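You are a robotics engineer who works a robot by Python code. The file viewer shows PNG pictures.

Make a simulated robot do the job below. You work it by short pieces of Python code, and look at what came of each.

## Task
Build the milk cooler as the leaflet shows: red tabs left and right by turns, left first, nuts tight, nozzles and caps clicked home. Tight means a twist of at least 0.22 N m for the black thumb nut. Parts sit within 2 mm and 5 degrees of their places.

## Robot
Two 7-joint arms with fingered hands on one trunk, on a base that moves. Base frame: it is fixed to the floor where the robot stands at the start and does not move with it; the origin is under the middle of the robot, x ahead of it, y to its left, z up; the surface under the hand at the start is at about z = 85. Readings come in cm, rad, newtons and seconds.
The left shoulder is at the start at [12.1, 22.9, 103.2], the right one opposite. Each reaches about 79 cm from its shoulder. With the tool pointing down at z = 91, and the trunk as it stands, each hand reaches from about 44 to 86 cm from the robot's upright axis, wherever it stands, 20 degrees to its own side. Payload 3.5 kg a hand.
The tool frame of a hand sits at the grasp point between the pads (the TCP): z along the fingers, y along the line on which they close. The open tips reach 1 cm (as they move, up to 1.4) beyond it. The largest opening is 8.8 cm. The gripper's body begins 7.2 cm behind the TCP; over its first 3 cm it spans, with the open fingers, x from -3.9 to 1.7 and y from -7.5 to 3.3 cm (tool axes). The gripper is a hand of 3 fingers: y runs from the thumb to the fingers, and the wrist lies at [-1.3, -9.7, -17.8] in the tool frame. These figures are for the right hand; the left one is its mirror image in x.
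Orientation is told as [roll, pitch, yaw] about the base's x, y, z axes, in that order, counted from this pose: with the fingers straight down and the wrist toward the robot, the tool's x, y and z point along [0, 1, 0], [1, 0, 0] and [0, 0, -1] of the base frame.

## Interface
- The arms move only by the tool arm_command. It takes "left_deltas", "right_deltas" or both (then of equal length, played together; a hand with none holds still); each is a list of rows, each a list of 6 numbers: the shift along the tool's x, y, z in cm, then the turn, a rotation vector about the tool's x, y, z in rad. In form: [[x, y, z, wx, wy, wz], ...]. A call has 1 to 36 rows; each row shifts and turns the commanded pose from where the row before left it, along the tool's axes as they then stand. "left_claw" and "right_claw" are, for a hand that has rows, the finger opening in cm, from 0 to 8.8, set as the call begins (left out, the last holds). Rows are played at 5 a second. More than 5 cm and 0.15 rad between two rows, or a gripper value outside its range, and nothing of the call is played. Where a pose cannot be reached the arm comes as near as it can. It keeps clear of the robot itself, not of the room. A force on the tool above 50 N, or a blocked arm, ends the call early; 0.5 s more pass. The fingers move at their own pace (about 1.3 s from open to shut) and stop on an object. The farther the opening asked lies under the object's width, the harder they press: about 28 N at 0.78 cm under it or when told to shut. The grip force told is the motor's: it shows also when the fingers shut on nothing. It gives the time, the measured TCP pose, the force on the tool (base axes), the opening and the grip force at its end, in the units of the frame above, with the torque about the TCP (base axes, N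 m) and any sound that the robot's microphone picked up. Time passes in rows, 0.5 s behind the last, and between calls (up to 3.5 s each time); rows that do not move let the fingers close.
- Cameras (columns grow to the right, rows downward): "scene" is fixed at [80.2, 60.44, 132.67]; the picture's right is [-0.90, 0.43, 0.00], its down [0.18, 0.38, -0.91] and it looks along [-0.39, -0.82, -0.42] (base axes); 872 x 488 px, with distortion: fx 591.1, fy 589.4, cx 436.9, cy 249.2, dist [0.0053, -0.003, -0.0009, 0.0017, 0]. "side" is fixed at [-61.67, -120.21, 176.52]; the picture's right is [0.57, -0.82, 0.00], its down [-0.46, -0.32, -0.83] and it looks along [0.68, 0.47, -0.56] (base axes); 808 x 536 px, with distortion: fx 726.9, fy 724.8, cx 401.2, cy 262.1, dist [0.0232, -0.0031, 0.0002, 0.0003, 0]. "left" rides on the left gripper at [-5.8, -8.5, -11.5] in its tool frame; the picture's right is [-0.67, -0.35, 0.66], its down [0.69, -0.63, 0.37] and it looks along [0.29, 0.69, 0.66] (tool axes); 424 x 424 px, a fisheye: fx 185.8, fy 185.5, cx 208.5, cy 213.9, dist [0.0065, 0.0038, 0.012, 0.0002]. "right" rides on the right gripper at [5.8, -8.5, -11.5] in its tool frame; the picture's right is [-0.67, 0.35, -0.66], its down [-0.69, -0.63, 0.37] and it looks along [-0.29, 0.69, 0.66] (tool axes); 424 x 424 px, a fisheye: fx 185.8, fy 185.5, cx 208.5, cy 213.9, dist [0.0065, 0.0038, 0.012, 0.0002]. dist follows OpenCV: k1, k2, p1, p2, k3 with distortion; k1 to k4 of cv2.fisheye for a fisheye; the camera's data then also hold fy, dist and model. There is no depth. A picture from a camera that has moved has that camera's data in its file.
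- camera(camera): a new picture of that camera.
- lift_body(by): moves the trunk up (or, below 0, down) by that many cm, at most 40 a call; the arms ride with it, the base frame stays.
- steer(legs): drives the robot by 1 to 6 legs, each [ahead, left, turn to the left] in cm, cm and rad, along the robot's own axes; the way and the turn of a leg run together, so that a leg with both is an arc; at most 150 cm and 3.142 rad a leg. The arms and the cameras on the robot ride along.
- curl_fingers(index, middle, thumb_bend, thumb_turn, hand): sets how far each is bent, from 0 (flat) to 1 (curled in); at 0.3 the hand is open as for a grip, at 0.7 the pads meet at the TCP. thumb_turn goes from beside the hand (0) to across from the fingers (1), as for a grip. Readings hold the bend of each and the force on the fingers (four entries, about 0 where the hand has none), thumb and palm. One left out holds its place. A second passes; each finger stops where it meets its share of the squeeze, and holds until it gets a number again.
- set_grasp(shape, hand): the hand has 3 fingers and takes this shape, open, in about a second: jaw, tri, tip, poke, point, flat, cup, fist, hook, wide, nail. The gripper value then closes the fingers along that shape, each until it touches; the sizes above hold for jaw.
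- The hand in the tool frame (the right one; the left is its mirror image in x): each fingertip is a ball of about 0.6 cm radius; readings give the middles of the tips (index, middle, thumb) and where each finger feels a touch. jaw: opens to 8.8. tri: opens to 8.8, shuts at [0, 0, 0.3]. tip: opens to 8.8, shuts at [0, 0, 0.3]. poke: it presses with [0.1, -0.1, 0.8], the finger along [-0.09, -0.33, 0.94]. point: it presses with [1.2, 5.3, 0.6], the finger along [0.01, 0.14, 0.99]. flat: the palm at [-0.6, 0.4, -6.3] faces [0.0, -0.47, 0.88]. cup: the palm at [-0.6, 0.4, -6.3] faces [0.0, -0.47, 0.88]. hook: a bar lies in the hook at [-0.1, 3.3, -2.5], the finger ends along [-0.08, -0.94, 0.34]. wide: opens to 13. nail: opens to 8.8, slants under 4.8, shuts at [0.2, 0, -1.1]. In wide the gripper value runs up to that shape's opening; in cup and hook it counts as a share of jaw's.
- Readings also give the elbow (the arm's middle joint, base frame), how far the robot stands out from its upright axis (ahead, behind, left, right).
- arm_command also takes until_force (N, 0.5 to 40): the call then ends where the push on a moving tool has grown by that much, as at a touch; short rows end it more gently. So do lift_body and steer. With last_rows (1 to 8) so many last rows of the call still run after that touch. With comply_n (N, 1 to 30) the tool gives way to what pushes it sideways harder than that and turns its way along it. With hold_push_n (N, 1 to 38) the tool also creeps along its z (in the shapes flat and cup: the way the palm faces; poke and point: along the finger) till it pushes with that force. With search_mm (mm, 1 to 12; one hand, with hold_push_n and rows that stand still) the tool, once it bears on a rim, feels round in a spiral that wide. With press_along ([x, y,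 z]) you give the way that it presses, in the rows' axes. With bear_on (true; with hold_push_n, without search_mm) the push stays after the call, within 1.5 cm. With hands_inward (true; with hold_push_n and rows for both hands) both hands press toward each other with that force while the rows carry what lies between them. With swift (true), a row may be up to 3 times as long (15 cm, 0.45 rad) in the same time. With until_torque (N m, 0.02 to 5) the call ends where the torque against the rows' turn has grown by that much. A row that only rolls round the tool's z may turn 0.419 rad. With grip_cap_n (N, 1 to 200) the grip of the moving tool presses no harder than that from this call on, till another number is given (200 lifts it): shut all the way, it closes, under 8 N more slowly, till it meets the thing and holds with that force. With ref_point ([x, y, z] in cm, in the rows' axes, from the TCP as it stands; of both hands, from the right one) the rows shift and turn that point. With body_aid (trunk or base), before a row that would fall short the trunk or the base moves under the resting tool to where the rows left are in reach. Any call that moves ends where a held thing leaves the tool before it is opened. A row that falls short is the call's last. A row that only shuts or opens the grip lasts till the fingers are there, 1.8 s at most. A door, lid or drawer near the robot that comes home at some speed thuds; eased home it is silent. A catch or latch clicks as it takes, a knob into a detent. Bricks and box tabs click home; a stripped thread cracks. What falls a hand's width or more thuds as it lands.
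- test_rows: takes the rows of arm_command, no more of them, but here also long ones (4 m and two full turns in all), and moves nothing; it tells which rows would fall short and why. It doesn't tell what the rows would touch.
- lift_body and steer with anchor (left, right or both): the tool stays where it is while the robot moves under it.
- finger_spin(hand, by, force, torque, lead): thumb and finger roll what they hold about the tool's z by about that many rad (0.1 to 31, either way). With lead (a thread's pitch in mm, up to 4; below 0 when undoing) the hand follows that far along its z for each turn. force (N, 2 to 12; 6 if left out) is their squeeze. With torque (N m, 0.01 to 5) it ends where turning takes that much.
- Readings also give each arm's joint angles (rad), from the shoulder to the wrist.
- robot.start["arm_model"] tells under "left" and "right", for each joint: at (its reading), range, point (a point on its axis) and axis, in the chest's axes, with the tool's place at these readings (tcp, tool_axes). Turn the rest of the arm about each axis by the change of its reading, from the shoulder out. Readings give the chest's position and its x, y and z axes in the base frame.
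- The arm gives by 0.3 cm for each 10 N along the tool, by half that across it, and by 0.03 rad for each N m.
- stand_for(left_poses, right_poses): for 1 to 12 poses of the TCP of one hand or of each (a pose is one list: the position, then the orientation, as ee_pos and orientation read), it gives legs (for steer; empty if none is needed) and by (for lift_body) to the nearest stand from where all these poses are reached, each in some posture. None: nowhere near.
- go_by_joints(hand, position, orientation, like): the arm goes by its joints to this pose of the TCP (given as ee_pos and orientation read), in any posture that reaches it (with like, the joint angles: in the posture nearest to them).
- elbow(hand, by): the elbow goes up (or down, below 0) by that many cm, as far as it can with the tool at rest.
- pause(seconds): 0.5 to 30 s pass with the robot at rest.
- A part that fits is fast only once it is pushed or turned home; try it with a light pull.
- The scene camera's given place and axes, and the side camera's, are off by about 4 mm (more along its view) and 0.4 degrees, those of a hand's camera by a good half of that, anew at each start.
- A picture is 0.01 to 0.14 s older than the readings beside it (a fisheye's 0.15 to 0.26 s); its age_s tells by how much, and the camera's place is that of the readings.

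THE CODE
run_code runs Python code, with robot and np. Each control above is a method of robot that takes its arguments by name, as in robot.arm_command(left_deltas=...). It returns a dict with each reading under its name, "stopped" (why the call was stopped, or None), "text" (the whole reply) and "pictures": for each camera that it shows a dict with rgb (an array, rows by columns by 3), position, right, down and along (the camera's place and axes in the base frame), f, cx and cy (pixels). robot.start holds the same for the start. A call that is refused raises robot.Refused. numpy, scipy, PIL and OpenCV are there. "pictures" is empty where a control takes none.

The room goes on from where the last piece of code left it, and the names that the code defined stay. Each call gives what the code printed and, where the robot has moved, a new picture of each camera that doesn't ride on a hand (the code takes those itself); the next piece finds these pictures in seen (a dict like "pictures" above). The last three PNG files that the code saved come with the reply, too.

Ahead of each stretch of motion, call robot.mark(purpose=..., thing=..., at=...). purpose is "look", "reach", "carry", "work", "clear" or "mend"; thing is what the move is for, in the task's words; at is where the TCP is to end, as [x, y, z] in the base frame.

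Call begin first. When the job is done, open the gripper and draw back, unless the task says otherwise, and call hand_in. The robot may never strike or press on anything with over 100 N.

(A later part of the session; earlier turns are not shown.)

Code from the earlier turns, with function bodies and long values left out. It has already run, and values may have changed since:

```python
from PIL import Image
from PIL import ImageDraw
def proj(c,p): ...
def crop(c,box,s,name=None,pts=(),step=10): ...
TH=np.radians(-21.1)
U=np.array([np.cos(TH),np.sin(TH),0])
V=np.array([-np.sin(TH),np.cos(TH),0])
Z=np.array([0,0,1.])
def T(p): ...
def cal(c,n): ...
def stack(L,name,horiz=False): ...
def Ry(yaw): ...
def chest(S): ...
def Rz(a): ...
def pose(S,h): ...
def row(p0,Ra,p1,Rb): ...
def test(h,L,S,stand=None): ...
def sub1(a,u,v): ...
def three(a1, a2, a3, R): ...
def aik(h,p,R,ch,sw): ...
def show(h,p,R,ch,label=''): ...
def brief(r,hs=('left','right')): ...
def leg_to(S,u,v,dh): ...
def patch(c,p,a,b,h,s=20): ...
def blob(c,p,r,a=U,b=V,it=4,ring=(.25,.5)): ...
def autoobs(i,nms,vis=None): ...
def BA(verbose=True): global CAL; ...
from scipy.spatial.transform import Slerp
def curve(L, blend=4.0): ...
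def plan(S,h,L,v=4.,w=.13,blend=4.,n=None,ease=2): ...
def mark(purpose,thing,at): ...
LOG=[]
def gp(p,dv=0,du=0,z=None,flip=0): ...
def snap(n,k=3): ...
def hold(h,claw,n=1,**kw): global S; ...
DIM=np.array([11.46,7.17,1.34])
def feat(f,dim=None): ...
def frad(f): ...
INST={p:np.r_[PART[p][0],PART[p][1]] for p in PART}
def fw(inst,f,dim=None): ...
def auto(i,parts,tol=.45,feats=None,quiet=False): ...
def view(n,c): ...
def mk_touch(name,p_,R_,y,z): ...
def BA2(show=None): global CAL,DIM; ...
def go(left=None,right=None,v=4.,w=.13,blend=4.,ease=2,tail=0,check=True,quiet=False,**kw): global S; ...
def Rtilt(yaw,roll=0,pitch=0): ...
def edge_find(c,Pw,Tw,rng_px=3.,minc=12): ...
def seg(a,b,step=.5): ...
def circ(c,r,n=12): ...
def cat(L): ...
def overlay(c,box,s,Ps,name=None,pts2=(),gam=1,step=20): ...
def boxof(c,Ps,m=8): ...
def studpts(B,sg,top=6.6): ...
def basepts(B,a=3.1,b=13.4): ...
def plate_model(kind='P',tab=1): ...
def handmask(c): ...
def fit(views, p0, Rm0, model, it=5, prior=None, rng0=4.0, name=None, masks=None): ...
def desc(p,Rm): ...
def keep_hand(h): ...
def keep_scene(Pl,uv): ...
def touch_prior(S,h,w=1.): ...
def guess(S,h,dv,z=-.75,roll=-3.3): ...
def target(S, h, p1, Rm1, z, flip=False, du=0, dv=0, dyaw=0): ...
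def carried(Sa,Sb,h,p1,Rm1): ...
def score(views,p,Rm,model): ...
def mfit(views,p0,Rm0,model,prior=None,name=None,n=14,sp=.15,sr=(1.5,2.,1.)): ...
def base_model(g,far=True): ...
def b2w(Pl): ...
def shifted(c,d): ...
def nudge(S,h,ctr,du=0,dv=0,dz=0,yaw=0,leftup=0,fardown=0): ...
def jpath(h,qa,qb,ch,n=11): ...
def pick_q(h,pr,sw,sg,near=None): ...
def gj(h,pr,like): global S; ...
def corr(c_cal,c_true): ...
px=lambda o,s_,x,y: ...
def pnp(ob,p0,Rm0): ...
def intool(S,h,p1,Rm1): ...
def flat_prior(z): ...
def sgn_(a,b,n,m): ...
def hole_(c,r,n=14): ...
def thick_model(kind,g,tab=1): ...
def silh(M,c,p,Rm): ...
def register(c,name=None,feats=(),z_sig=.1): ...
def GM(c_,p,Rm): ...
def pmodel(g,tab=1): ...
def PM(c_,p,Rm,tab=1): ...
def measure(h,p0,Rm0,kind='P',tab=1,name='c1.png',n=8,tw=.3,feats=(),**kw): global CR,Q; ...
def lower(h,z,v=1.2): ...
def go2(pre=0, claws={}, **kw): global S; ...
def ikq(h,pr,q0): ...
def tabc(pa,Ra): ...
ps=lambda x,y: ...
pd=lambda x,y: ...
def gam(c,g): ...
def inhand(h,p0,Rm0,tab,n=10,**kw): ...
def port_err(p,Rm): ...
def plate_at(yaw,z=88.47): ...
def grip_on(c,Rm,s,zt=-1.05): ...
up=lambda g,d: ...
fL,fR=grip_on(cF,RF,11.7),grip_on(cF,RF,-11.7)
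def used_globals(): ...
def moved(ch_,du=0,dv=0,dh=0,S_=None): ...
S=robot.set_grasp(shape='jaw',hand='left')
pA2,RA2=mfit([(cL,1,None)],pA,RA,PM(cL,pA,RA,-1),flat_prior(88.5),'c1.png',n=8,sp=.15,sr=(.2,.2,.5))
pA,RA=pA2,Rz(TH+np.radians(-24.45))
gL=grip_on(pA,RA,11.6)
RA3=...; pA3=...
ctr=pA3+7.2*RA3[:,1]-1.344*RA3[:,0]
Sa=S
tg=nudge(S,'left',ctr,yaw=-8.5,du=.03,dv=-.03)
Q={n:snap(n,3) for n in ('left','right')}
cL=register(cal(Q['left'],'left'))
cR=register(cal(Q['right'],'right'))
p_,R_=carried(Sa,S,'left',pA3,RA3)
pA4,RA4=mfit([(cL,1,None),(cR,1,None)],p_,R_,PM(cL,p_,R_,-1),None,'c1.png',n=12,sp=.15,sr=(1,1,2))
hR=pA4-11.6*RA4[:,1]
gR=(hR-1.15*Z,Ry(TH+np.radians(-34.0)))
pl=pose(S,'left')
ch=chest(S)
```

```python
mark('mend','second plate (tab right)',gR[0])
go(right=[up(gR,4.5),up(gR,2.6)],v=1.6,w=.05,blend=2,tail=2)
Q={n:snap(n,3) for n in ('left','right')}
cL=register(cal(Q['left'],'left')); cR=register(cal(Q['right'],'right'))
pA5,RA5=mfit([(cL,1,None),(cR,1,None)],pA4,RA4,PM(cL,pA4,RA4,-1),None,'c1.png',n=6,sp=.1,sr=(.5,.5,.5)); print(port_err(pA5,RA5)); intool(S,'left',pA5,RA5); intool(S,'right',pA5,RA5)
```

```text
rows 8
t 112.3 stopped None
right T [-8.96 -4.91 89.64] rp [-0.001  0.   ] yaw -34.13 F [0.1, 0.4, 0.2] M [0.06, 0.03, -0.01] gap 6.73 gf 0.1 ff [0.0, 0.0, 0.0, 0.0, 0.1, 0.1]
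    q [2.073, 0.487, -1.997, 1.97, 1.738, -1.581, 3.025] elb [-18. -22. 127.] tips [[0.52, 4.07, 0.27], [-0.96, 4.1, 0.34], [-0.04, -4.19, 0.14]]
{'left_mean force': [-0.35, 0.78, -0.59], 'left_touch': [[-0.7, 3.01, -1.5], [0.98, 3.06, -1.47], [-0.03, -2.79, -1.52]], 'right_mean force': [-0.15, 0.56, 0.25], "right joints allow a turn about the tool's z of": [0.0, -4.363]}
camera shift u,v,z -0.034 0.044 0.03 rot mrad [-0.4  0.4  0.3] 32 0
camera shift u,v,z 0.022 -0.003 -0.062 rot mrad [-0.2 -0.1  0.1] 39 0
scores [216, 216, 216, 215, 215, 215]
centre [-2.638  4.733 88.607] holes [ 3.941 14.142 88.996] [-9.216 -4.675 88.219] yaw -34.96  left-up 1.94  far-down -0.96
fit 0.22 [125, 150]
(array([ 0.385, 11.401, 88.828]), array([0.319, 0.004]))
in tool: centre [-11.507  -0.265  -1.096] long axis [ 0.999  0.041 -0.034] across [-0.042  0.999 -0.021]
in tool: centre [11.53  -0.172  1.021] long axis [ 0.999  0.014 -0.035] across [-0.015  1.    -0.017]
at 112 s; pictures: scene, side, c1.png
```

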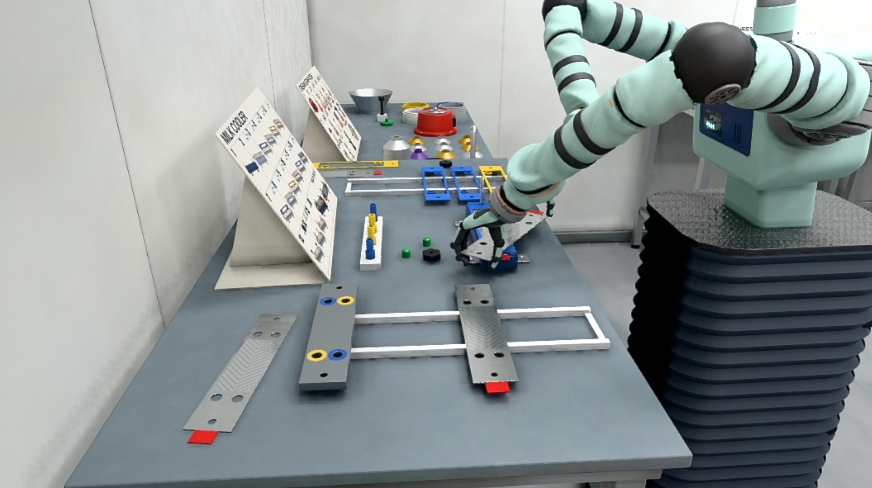

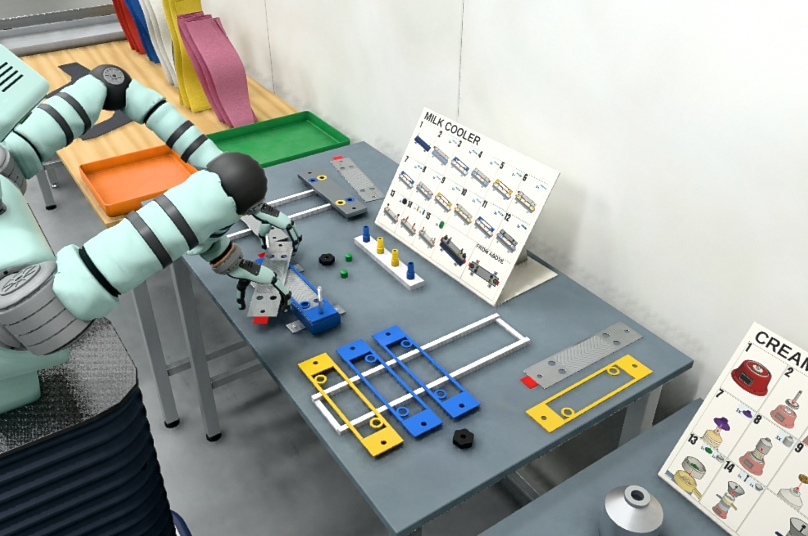

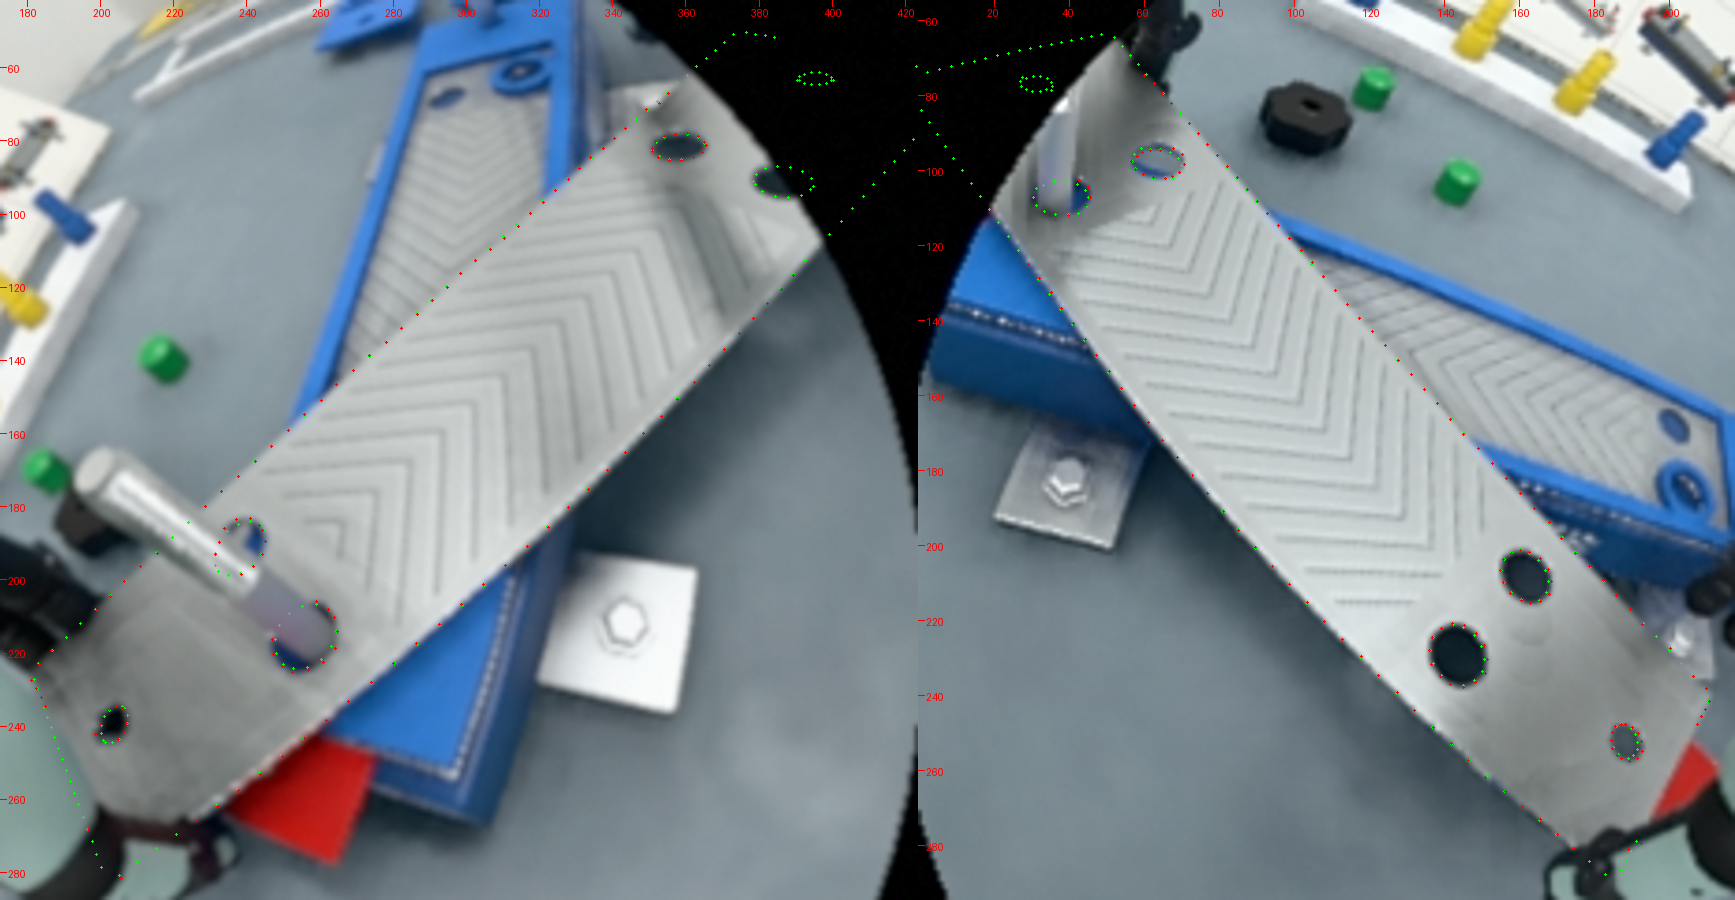

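```python
hR=pA5-11.55*RA5[:,1]-.1*RA5[:,0]
gR=(hR-1.25*Z,Ry(TH+np.radians(-34.0))); print(T(gR[0]))
go(right=[gR],v=1.,ease=1,until_force=4)
if not S['stopped']:
    hold('right',3.5,2,grip_cap_n=14); brief(S,['left'])
    Q={n:snap(n,3) for n in ('left','right')}
    cL=register(cal(Q['left'],'left')); cR=register(cal(Q['right'],'right'))
    pA6,RA6=mfit([(cL,1,None),(cR,1,None)],pA5,RA5,PM(cL,pA5,RA5,-1),None,'c1.png',n=6,sp=.1,sr=(.5,.5,.5)); print(port_err(pA6,RA6)); intool(S,'left',pA6,RA6); intool(S,'right',pA6,RA6)
```

```text
[-9.335 -4.67  86.965]
rows 4
t 114.4 stopped None
right T [-9.38 -4.67 86.94] rp [-0.001  0.   ] yaw -34.13 F [0.3, -0.4, 0.9] M [0.02, 0.0, 0.02] gap 6.73 gf 0.1 ff [0.0, 0.0, 0.0, 0.0, 0.0, 0.0]
    q [2.238, 0.3, -2.236, 1.941, 1.702, -1.239, 3.026] elb [-20. -16. 130.] tips [[0.52, 4.07, 0.27], [-0.96, 4.1, 0.34], [-0.04, -4.19, 0.14]]
{'left_touch': [[-0.57, 3.03, -1.48], [1.04, 3.11, -1.51], [-0.03, -2.82, -1.55]], "right joints allow a turn about the tool's z of": [0.0, -6.283]}
t 115.7 stopped None
right T [-9.36 -4.71 86.94] rp [-0.001 -0.002] yaw -34.25 F [-0.3, 0.3, -0.2] M [-0.05, -0.05, -0.09] gap 4.0 gf 14.3 ff [13.5, 1.3, 0.1, 0.1, 14.9, 0.1]
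    q [2.239, 0.3, -2.236, 1.941, 1.703, -1.241, 3.028] elb [-20. -16. 130.] tips [[0.54, 2.8, 0.25], [-0.9, 2.19, 0.13], [-0.01, -2.28, 0.18]]
{'left_mean force': [0.13, 0.25, -0.83], 'left_touch': [[-0.58, 2.96, -1.42], [0.99, 3.05, -1.48], [0.02, -2.75, -1.55]], 'right_mean force': [0.06, -0.36, -0.03], 'right_touch': [[0.67, 3.09, -1.4], [-0.91, 3.1, -1.38], [-0.01, -2.74, -1.24]], "right joints allow a turn about the tool's z of": [0.0, -6.283]}
t 115.7 stopped None
left T [ 3.76 14.3  87.5 ] rp [-0.003  0.008] yaw -32.59 F [-0.2, 0.9, -0.3] M [0.01, 0.02, 0.03] gap 3.9 gf 13.8 ff [12.0, 2.8, 0.0, 0.0, 15.6, 0.1]
    q [1.885, 0.925, -2.133, 1.67, -2.037, 0.365, -2.297] elb [-20.  36. 123.] tips [[-0.49, 2.61, 0.32], [0.9, 1.97, 0.1], [0.0, -2.47, 0.19]]
{'left_mean force': [0.13, 0.25, -0.83], 'left_touch': [[-0.58, 2.96, -1.42], [0.99, 3.05, -1.48], [0.02, -2.75, -1.55]], 'right_mean force': [0.06, -0.36, -0.03], 'right_touch': [[0.67, 3.09, -1.4], [-0.91, 3.1, -1.38], [-0.01, -2.74, -1.24]], "right joints allow a turn about the tool's z of": [0.0, -6.283]}
camera shift u,v,z -0.034 0.162 0.061 rot mrad [ 0.1  0.3 -0.1] 35 0
camera shift u,v,z 0.035 0.016 -0.078 rot mrad [-2.6 -0.   6.1] 35 0
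scores [176, 176, 176, 176, 175, 175]
centre [-2.63   4.669 88.689] holes [ 3.907 14.107 89.059] [-9.168 -4.768 88.32 ] yaw -34.71  left-up 1.84  far-down 0.13
fit 0.27 [119, 129]
(array([ 0.363, 11.35 , 88.924]), array([ 0.297, -0.047]))
in tool: centre [-11.564  -0.208  -1.153] long axis [ 0.999  0.037 -0.035] across [-0.037  0.999 -0.006]
in tool: centre [11.538  0.293 -1.76 ] long axis [ 0.999  0.008 -0.033] across [-0.008  1.     0.004]
at 116 s; pictures: scene, side, c1.png
```

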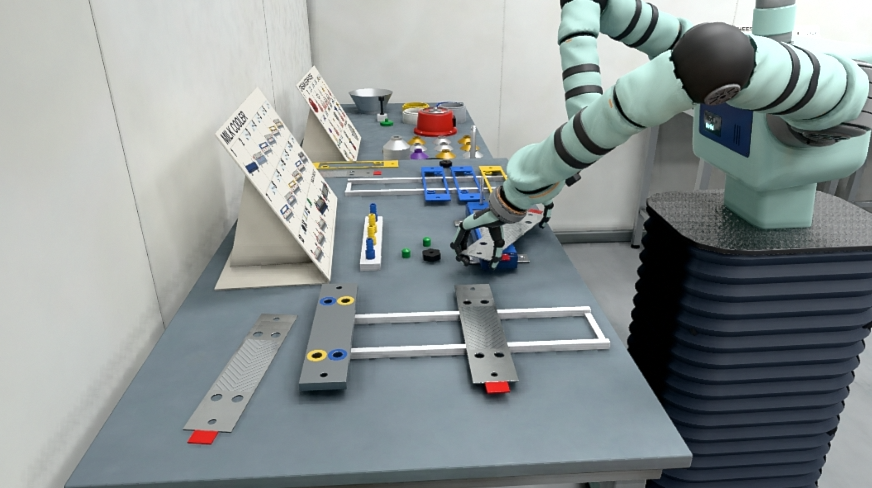

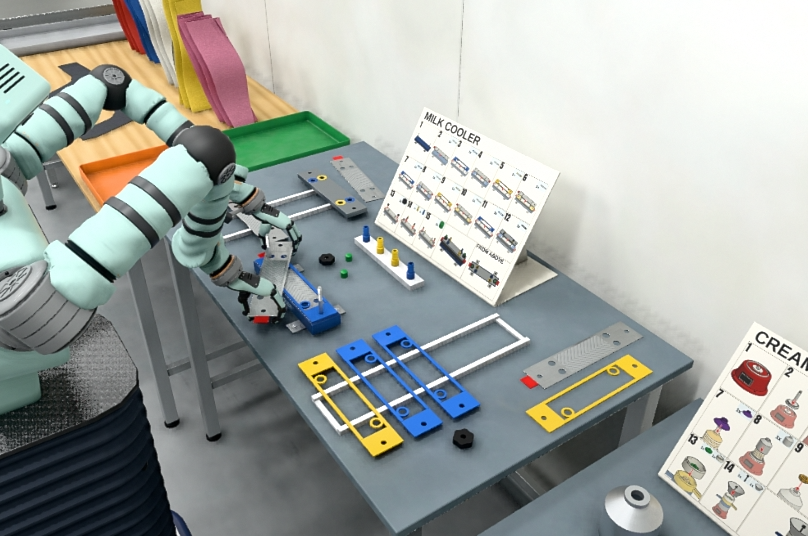

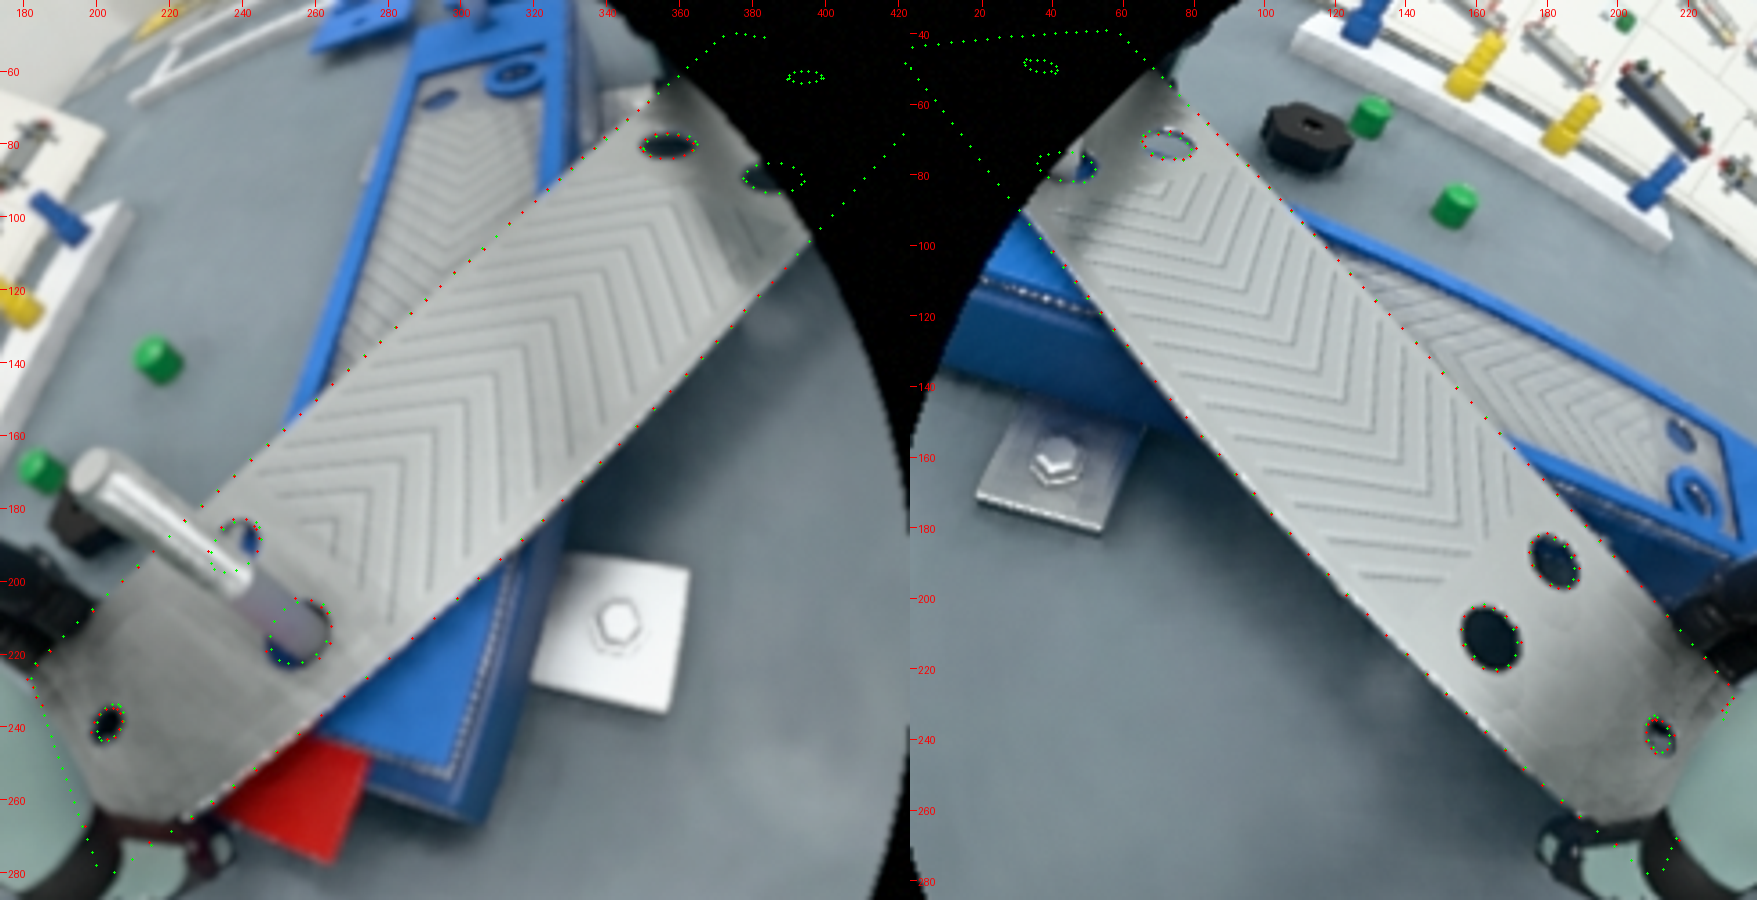

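```python
def rig(Ls,v=2.,w=.08,blend=2.,ease=2,tail=0,pre=0,ref=None,extra=None,**kw):
    # both hands carry one body: ref=(p,R) is its pose now, Ls its way; extra={'right':vec} is a shift spread over the first two rows
    global S
    P_,R_=curve([ref]+list(Ls),blend)
    rad=max(np.linalg.norm(pose(S,h)[0]-ref[0]) for h in ('left','right'))
    dr=(R_[:-1].inv()*R_[1:]).magnitude()
    d=np.maximum((np.linalg.norm(np.diff(P_,axis=0),axis=1)+.7*rad*dr)/v,dr/w)+1e-9; s=np.r_[0,np.cumsum(d)]
    def prof(n): k=np.arange(n); return np.minimum(1,np.minimum(k+1,n-k)/(ease+1.)) if ease else np.ones(n)
    n=1
    while prof(n).sum()<s[-1]: n+=1
    pr=prof(n); t=np.clip(np.r_[0,np.cumsum(pr)]/pr.sum()*s[-1],0,s[-1])
    Pp=np.stack([np.interp(t,s,P_[:,k]) for k in range(3)],-1); Rr=Slerp(s,R_)(t).as_matrix()
    rows={}
    for h in ('left','right'):
        p,R=pose(S,h); e=(extra or {}).get(h,np.zeros(3))
        H=[(Pp[i]+Rr[i]@ref[1].T@(p-ref[0]+e*min(1,i/min(2,n))),Rr[i]@ref[1].T@R) for i in range(n+1)]
        rows[h+'_deltas']=[[0.]*6]*pre+[[float(x) for x in row(*H[i],*H[i+1])] for i in range(n)]+[[0.]*6]*tail
    tx=robot.test_rows(**rows)['text']
    if 'would fall short: row' in tx: print('NOT MOVED:',tx); raise RuntimeError('short')
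    S=robot.arm_command(**rows,**kw); LOG.append(S); print('rows',n); brief(S)
    if S['stopped'] and 'until_force' not in kw: raise RuntimeError(S['stopped'])
    return S
def both(p0_,R0_,tab,kind='P',n=6,name='c1.png',keep=None,sp=.1,sr=(.5,.5,.5)):
    global Q
    Q={h:snap(h,3) for h in ('left','right')}; cs=[register(cal(Q[h],h)) for h in ('left','right')]
    a,b=mfit([(c,1,None) for c in cs],p0_,R0_,PM(cs[0],p0_,R0_,tab),None,name,n=n,sp=sp,sr=sr)
    print('hole errors',[(T(a+k*DIM[0]*b[:,1])[:2]-T(fw(INST['St'],f_))[:2]).round(2) for k,f_ in ((1,'L'),(-1,'R'))])
    return a,b
Rlev=Rz(TH+np.radians(-34.7)); ref=(pA6+.37*Z,Rlev); sh=-.3*U+.06*V
mark('mend','second plate (tab right)',pose(S,'left')[0]+9*Z)
rig([(ref[0]+sh+.35*Z,Rlev),(ref[0]+sh+8.7*Z,Rlev)],v=.9,blend=.3,ref=ref,extra={'right':.74*Z},tail=2,until_force=6)
pA7,RA7=both(ref[0]+sh+8.7*Z,Rlev,-1)
```

```text
rows 12
t 120.8 stopped None
left T [ 3.34 14.23 96.17] rp [0.001 0.   ] yaw -32.64 F [0.9, 0.3, -1.2] M [0.01, 0.03, 0.11] gap 3.89 gf 13.7 ff [13.6, 2.6, 0.0, 0.1, 16.3, 0.1]
    q [2.089, 1.021, -2.149, 1.752, -1.698, 0.456, -2.604] elb [-23.  37. 129.] tips [[-0.49, 2.61, 0.32], [0.8, 2.06, 0.21], [0.01, -2.39, 0.12]]
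right T [-9.74 -4.71 96.45] rp [-0.001  0.   ] yaw -34.25 F [-0.8, 0.1, -1.2] M [-0.03, -0.02, -0.02] gap 3.99 gf 14.3 ff [13.5, 1.9, 0.0, 0.1, 16.2, 0.0]
    q [2.447, 0.459, -2.159, 2.026, 1.918, -1.285, 2.848] elb [-23. -19. 136.] tips [[0.47, 2.8, 0.25], [-0.88, 2.25, 0.09], [-0.02, -2.35, -0.01]]
{'left_mean force': [0.4, -0.24, -1.04], 'left_touch': [[-0.56, 2.93, -1.45], [1.06, 3.09, -1.37], [-0.03, -2.82, -1.46]], 'right_mean force': [-0.25, 0.06, -0.95], 'right_touch': [[0.6, 3.11, -1.39], [-0.87, 3.07, -1.41], [-0.03, -2.69, -1.46]], "left joints allow a turn about the tool's z of": [0.0, 0.0], "right joints allow a turn about the tool's z of": [0.698, -1.571]}
camera shift u,v,z 0.086 0.128 0.08 rot mrad [-3.2 -2.6 -3.1] 30 0
camera shift u,v,z -0.019 0.061 0.16 rot mrad [-0.2  0.8  1.1] 33 0
scores [135, 134, 134, 134, 134, 130]
centre [-3.099  4.806 98.097] holes [ 3.408 14.268 97.831] [-9.607 -4.656 98.362] yaw -34.52  left-up -1.32  far-down 2.14
fit 0.42 [111, 114]
hole errors [array([3.34, 2.87]), array([-9.64,  6.92])]
at 121 s; pictures: scene, side, c1.png
```

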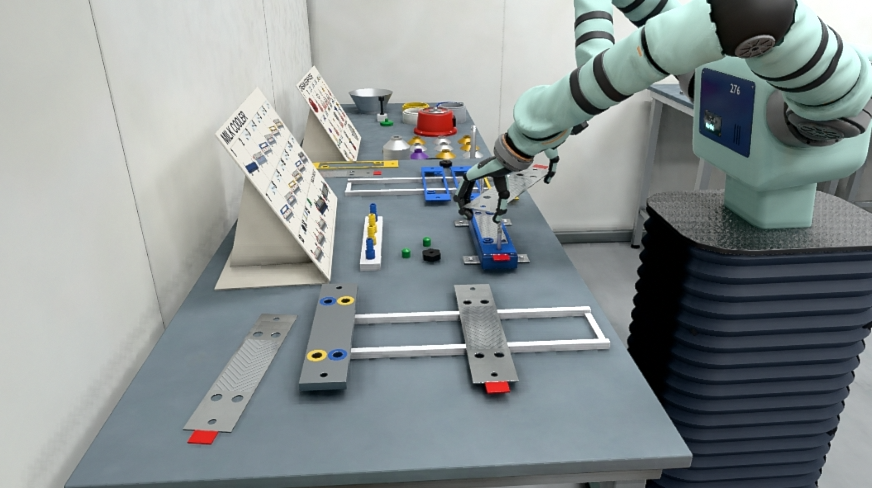

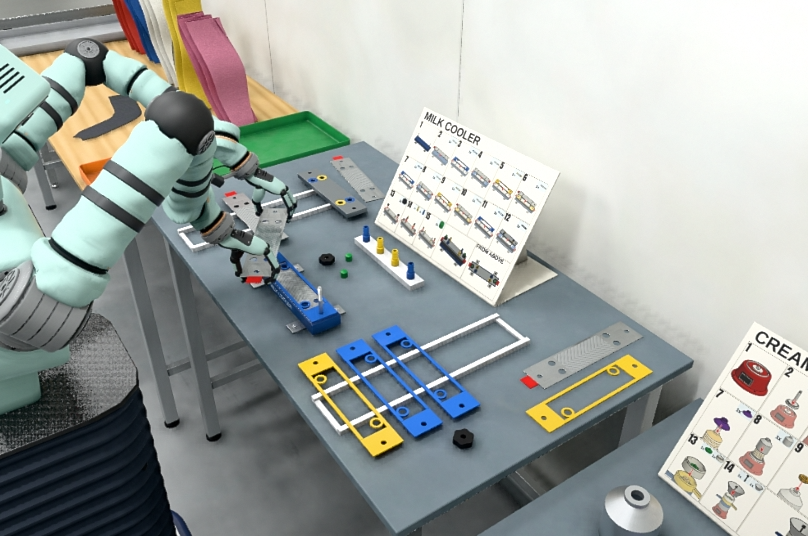

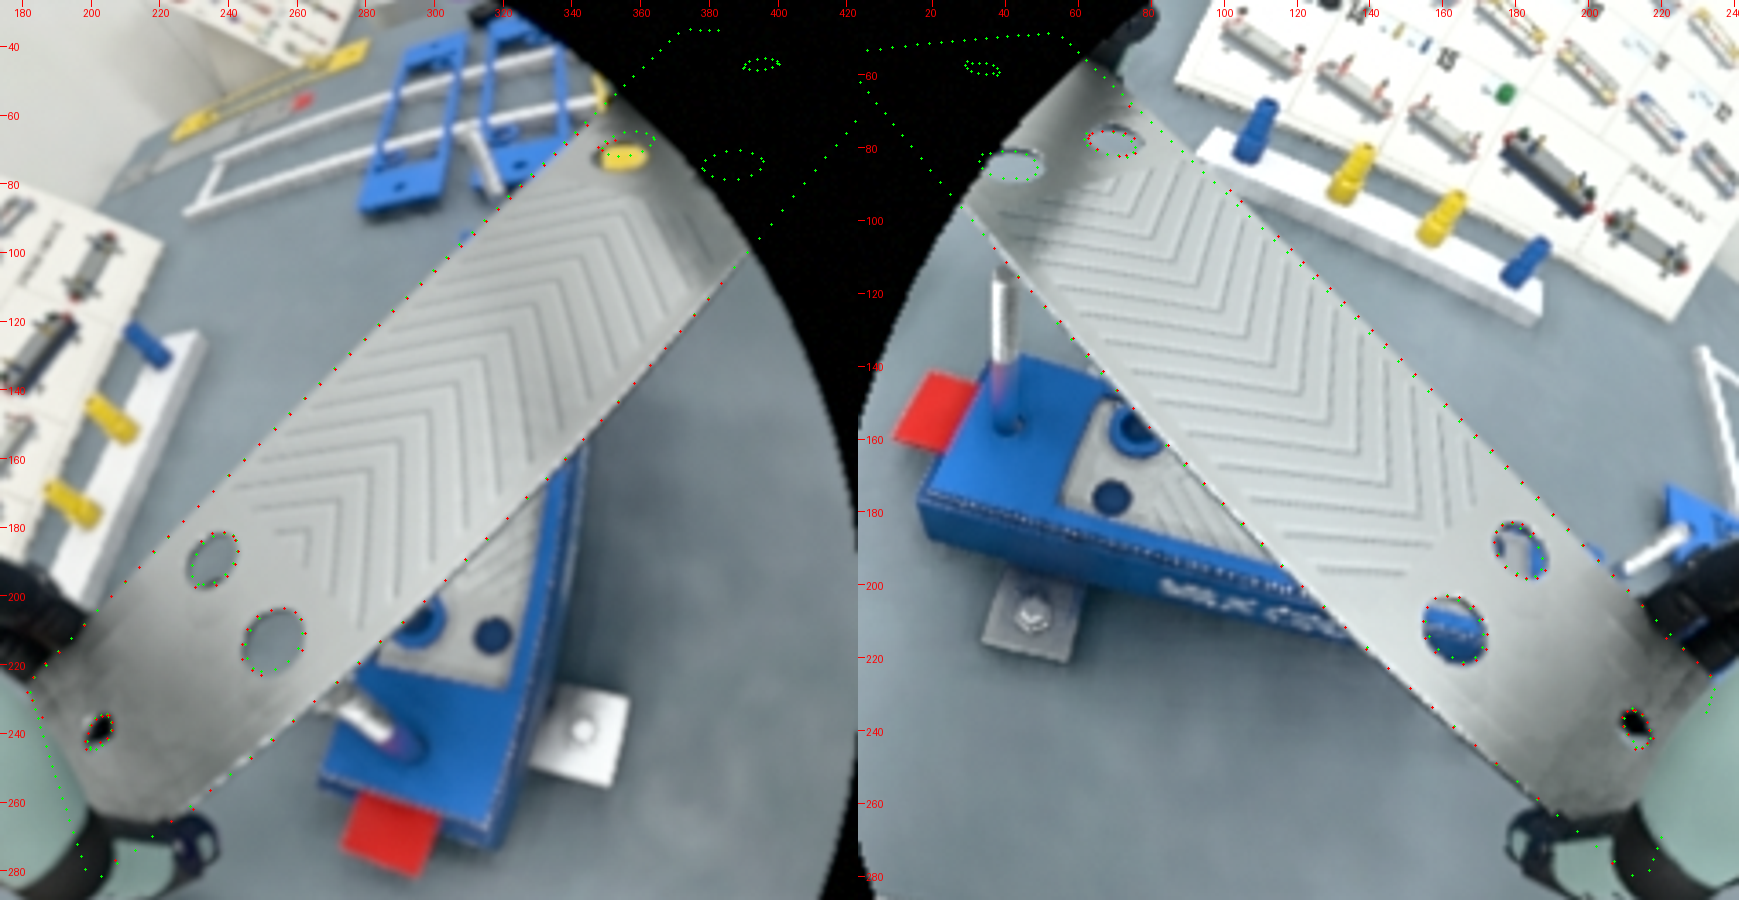

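```python
def two_pose(S_,oL,oR):
    (a,A),(b,B)=pose(S_,'left'),pose(S_,'right'); a=a+A@np.array(oL); b=b+B@np.array(oR)
    y=(a-b)/np.linalg.norm(a-b); x=np.cross(y,Z); x/=np.linalg.norm(x); print('span',round(np.linalg.norm(a-b),2))
    return (a+b)/2,np.c_[x,y,np.cross(x,y)]
oL,oR=(-.06,.1,-1.5),(.05,.19,-1.45)
ref=two_pose(S,oL,oR); desc(*ref)
cF=np.r_[INST['St'][:2],0]; RF=Rz(INST['St'][3])
mark('carry','second plate (tab right)',cF+11.5*RF[:,1]+94.1*Z)
rig([(cF+97.8*Z,RF),(cF+95.6*Z,RF)],v=1.8,w=.07,blend=1.5,ref=ref,tail=2)
ref=two_pose(S,oL,oR); desc(*ref)
pA8,RA8=both(*ref,-1)
```

```text
span 22.91
centre [-3.079  4.673 97.785] holes [ 3.412 14.149 97.67 ] [-9.57  -4.803 97.9  ] yaw -34.41  left-up -0.58  far-down 0.00
rows 12
t 124.7 stopped None
left T [-0.01 11.55 94.2 ] rp [0.012 0.003] yaw 1.62 F [2.0, 1.6, -2.2] M [-0.01, 0.05, 0.07] gap 3.88 gf 12.8 ff [12.4, 2.7, 0.1, 0.1, 15.3, 0.1]
    q [2.145, 0.838, -2.159, 1.929, -2.332, 0.969, -1.569] elb [-21.  32. 130.] tips [[-0.49, 2.61, 0.32], [0.85, 1.99, 0.11], [-0.01, -2.43, 0.21]]
right T [ -0.08 -11.51  94.2 ] rp [0.016 0.001] yaw 0.07 F [0.1, -1.1, -1.5] M [0.03, -0.05, -0.04] gap 4.01 gf 14.3 ff [13.7, 1.5, 0.0, 0.0, 16.1, 0.0]
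    q [2.142, 0.857, -2.164, 1.943, 1.278, -0.92, 2.077] elb [-21. -33. 130.] tips [[0.37, 2.82, 0.22], [-0.92, 2.06, 0.15], [-0.02, -2.41, 0.18]]
{'left_mean force': [1.04, 1.09, -1.11], 'left_touch': [[-0.68, 2.96, -1.44], [1.05, 3.01, -1.52], [0.02, -2.79, -1.51]], 'right_mean force': [-0.86, -1.12, -1.16], 'right_touch': [[0.51, 3.07, -1.39], [-0.96, 3.13, -1.41], [-0.01, -2.7, -1.46]], "left joints allow a turn about the tool's z of": [0.698, -5.411], "right joints allow a turn about the tool's z of": [1.571, -0.524]}
span 22.96
centre [ 0.104 -0.004 95.675] holes [ 0.098 11.483 95.699] [  0.11  -11.491  95.65 ] yaw 0.03  left-up 0.12  far-down -0.00
camera shift u,v,z -0.098 0.004 0.196 rot mrad [-0.1  0.4 -0.1] 29 0
camera shift u,v,z 0.083 0.035 -0.109 rot mrad [ 0.3  0.7 -0.3] 31 0
scores [170, 169, 169, 169, 168, 168]
centre [ 0.201 -0.079 95.672] holes [ 0.215 11.408 95.78 ] [  0.187 -11.565  95.564] yaw -0.07  left-up 0.54  far-down 0.51
fit 0.3 [117, 124]
hole errors [array([0.15, 0.01]), array([0.16, 0.01])]
at 125 s; pictures: scene, side, c1.png
```

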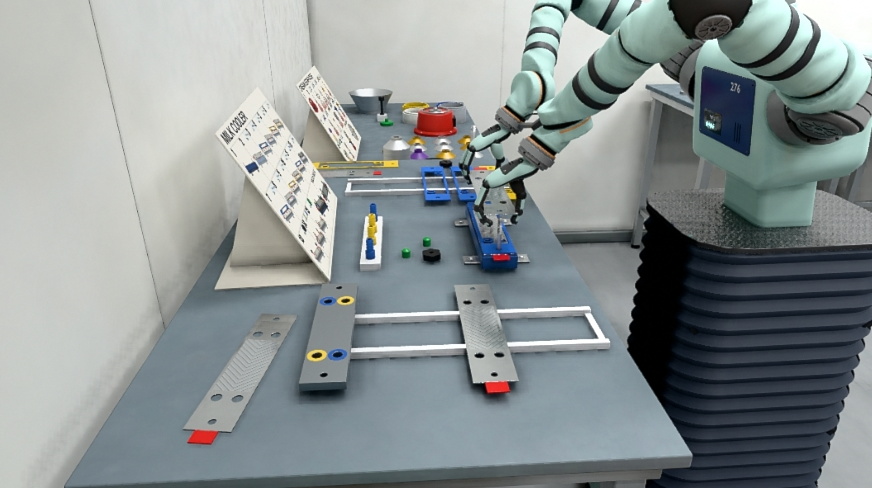

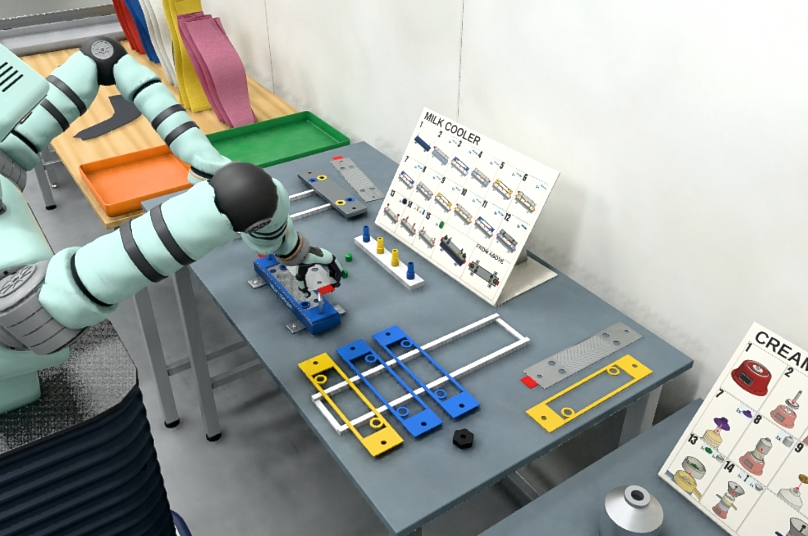

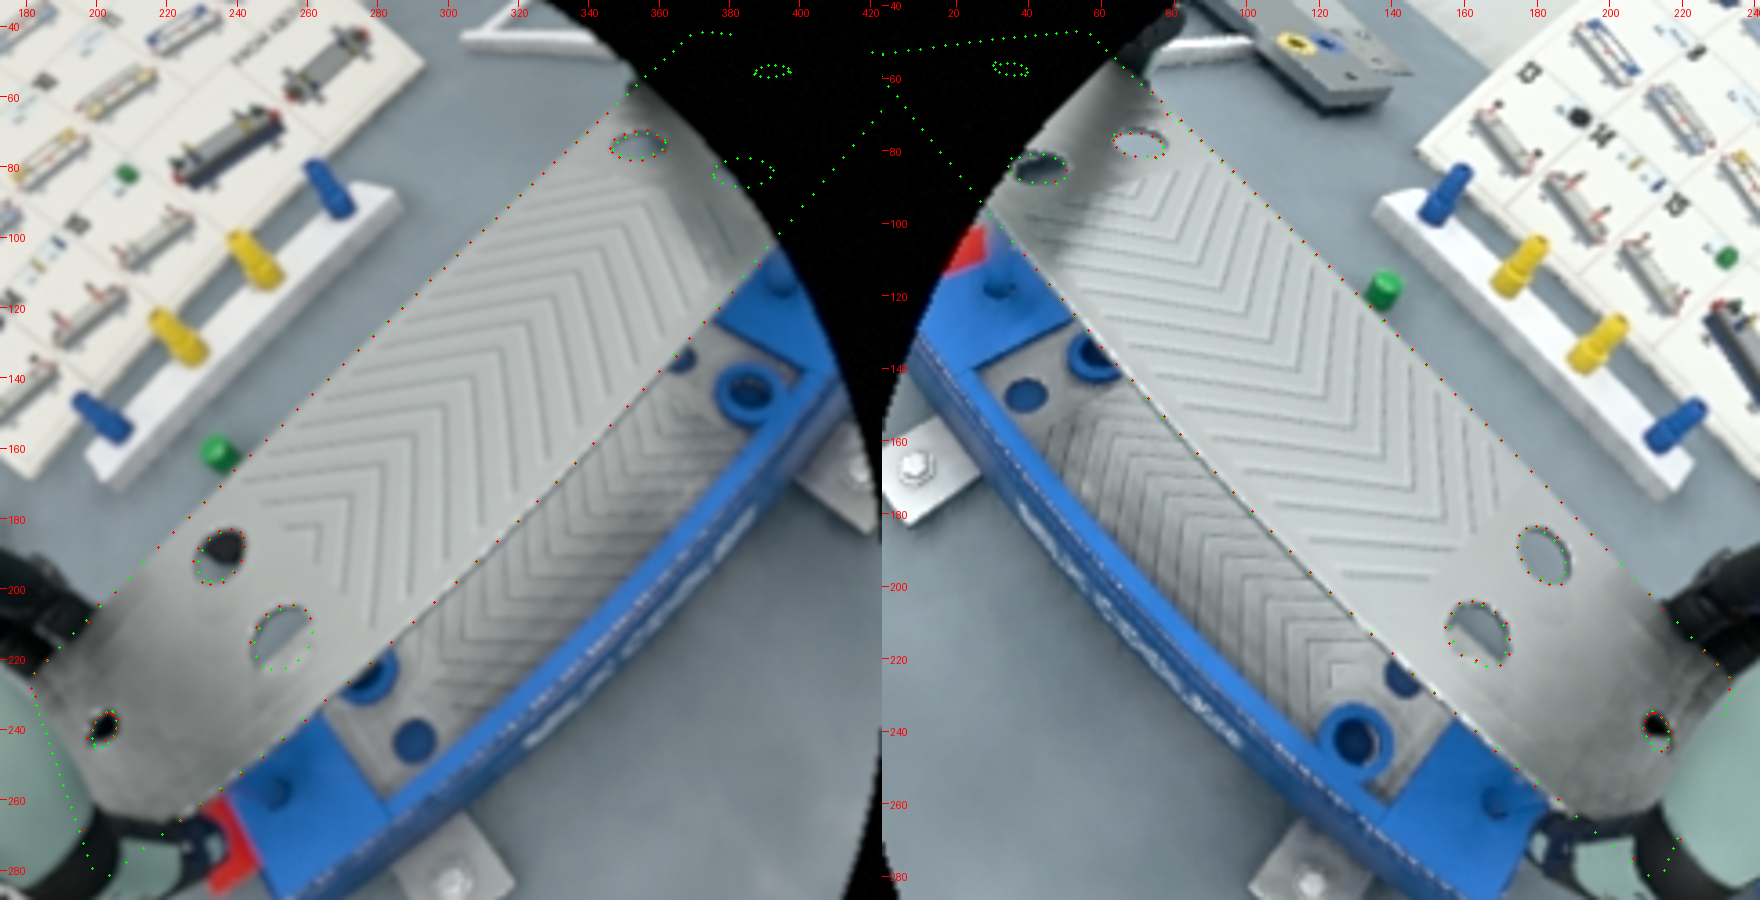

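```python
sh=-.115*U-.03*V
rig([(ref[0]+sh-.4*Z,ref[1]),(ref[0]+sh-2.0*Z,ref[1])],v=.4,blend=.2,ease=1,ref=ref,tail=2,until_force=3)
ref=two_pose(S,oL,oR); desc(*ref)
Q={h:snap(h,3) for h in ('left','right')}
stack([crop(Q['left'],(170,190,270,290),7),crop(Q['right'],(150,190,250,290),7)],'c1.png') if False else None
a_=crop(Q['left'],(170,190,270,290),7); b_=crop(Q['right'],(150,190,250,290),7); im=Image.new('RGB',(1400,700)); im.paste(a_,(0,0)); im.paste(b_,(700,0)); im.save('c1.png')
```

```text
rows 7
t 126.3 stopped stopped in row 6 (left hand): the force on the tool changed by as much as was asked; the commanded pose now lies on the row's line, as far along as the tool got
left T [-0.08 11.46 93.16] rp [0.012 0.003] yaw 1.62 F [0.5, 1.1, -0.6] M [-0.03, 0.0, 0.08] gap 3.85 gf 13.1 ff [12.2, 2.6, 0.0, 0.0, 14.9, 0.0]
    q [2.121, 0.827, -2.161, 1.925, -2.367, 0.969, -1.541] elb [-20.  32. 130.] tips [[-0.49, 2.61, 0.32], [0.85, 1.99, 0.11], [-0.05, -2.33, 0.21]]
right T [ -0.14 -11.47  92.97] rp [0.016 0.001] yaw 0.07 F [-0.1, -1.2, -1.1] M [-0.01, -0.02, -0.02] gap 3.97 gf 13.5 ff [13.7, 1.3, 0.1, 0.1, 15.6, 0.0]
    q [2.112, 0.848, -2.162, 1.939, 1.243, -0.925, 2.105] elb [-21. -32. 130.] tips [[0.49, 2.74, 0.17], [-0.94, 2.21, 0.1], [-0.02, -2.41, 0.18]]
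{'left_touch': [[-0.64, 3.03, -1.46], [1.0, 3.16, -1.48], [-0.07, -2.78, -1.47]], 'right_touch': [[0.56, 3.04, -1.32], [-0.87, 3.12, -1.4], [-0.08, -2.68, -1.46]], "left joints allow a turn about the tool's z of": [0.698, -5.236], "right joints allow a turn about the tool's z of": [1.571, -0.698], 'stopped in row 6 (left hand)': "the force on the tool changed by as much as was asked; the commanded pose now lies on the row's line, as far along as the tool got"}
span 22.83
centre [ 0.038 -0.029 94.54 ] holes [ 0.026 11.457 94.66 ] [  0.051 -11.515  94.42 ] yaw 0.06  left-up 0.60  far-down -0.00
at 126 s; pictures: scene, side, c1.png
```

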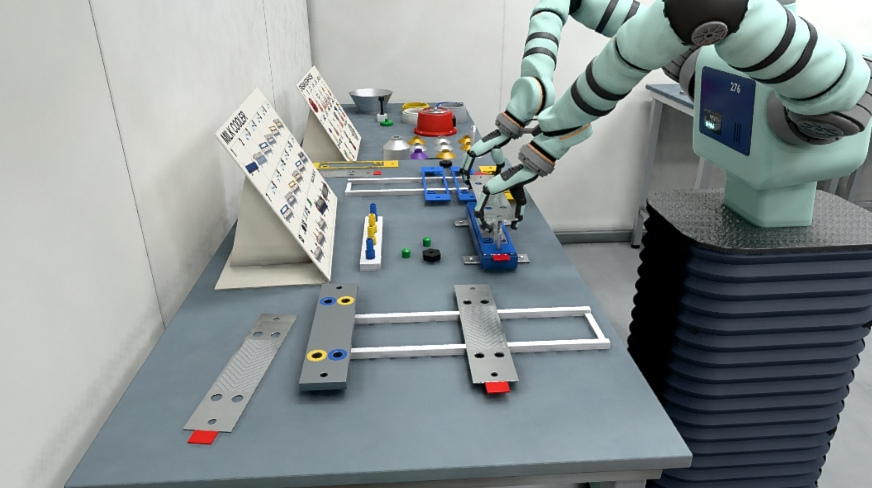

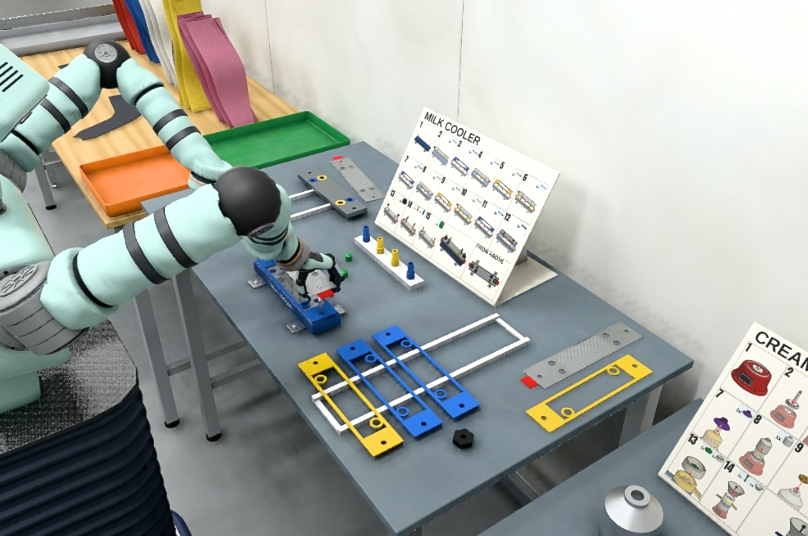

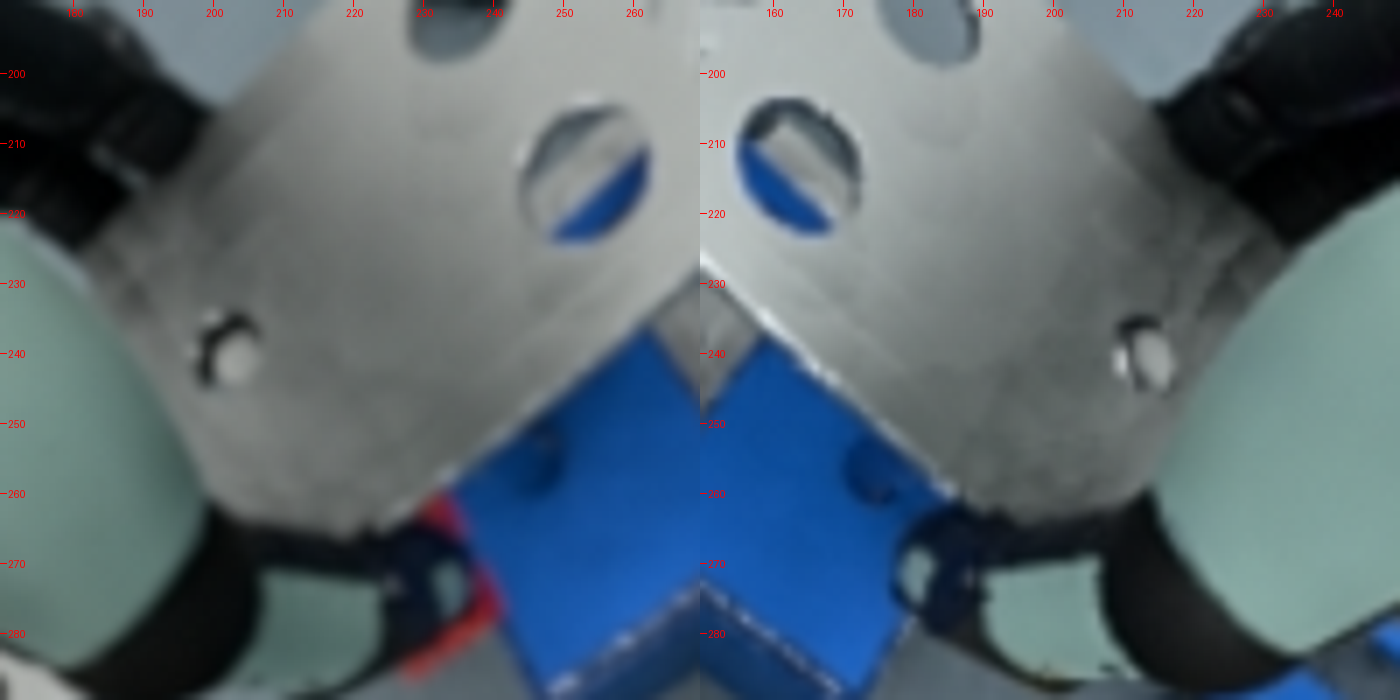

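```python
def zoomhole(h,x,s=26,r=12,k=6):
    c=cal(snap(h,k),h); uv=proj(c,x); box=(int(uv[0])-r,int(uv[1])-r,int(uv[0])+r+1,int(uv[1])+r+1)
    im=crop(c,box,s,step=5); D=ImageDraw.Draw(im)
    f=lambda q:tuple((proj(c,q)-np.array(box[:2])+.5)*s)
    for d,nm,col in ((U,'+u','lime'),(V,'+v','cyan'),(-Z,'down','yellow')):
        D.line([f(x+.6*d),f(x+.95*d)],fill=col,width=2); D.text(f(x+1.0*d),nm,fill=col)
    for t in np.linspace(0,2*np.pi,24,endpoint=False):
        a,b=f(x+.45*(np.cos(t)*U+np.sin(t)*V)); D.ellipse([a-1.5,b-1.5,a+1.5,b+1.5],fill='red')
    return im
ims=[zoomhole('left',ref[0]+DIM[0]*ref[1][:,1]+.05*Z),zoomhole('right',ref[0]-DIM[0]*ref[1][:,1]+.05*Z)]
im=Image.new('RGB',(1300,650)); im.paste(ims[0],(0,0)); im.paste(ims[1],(650,0)); im.save('c1.png')
```

```text
at 126 s; pictures: c1.png
```

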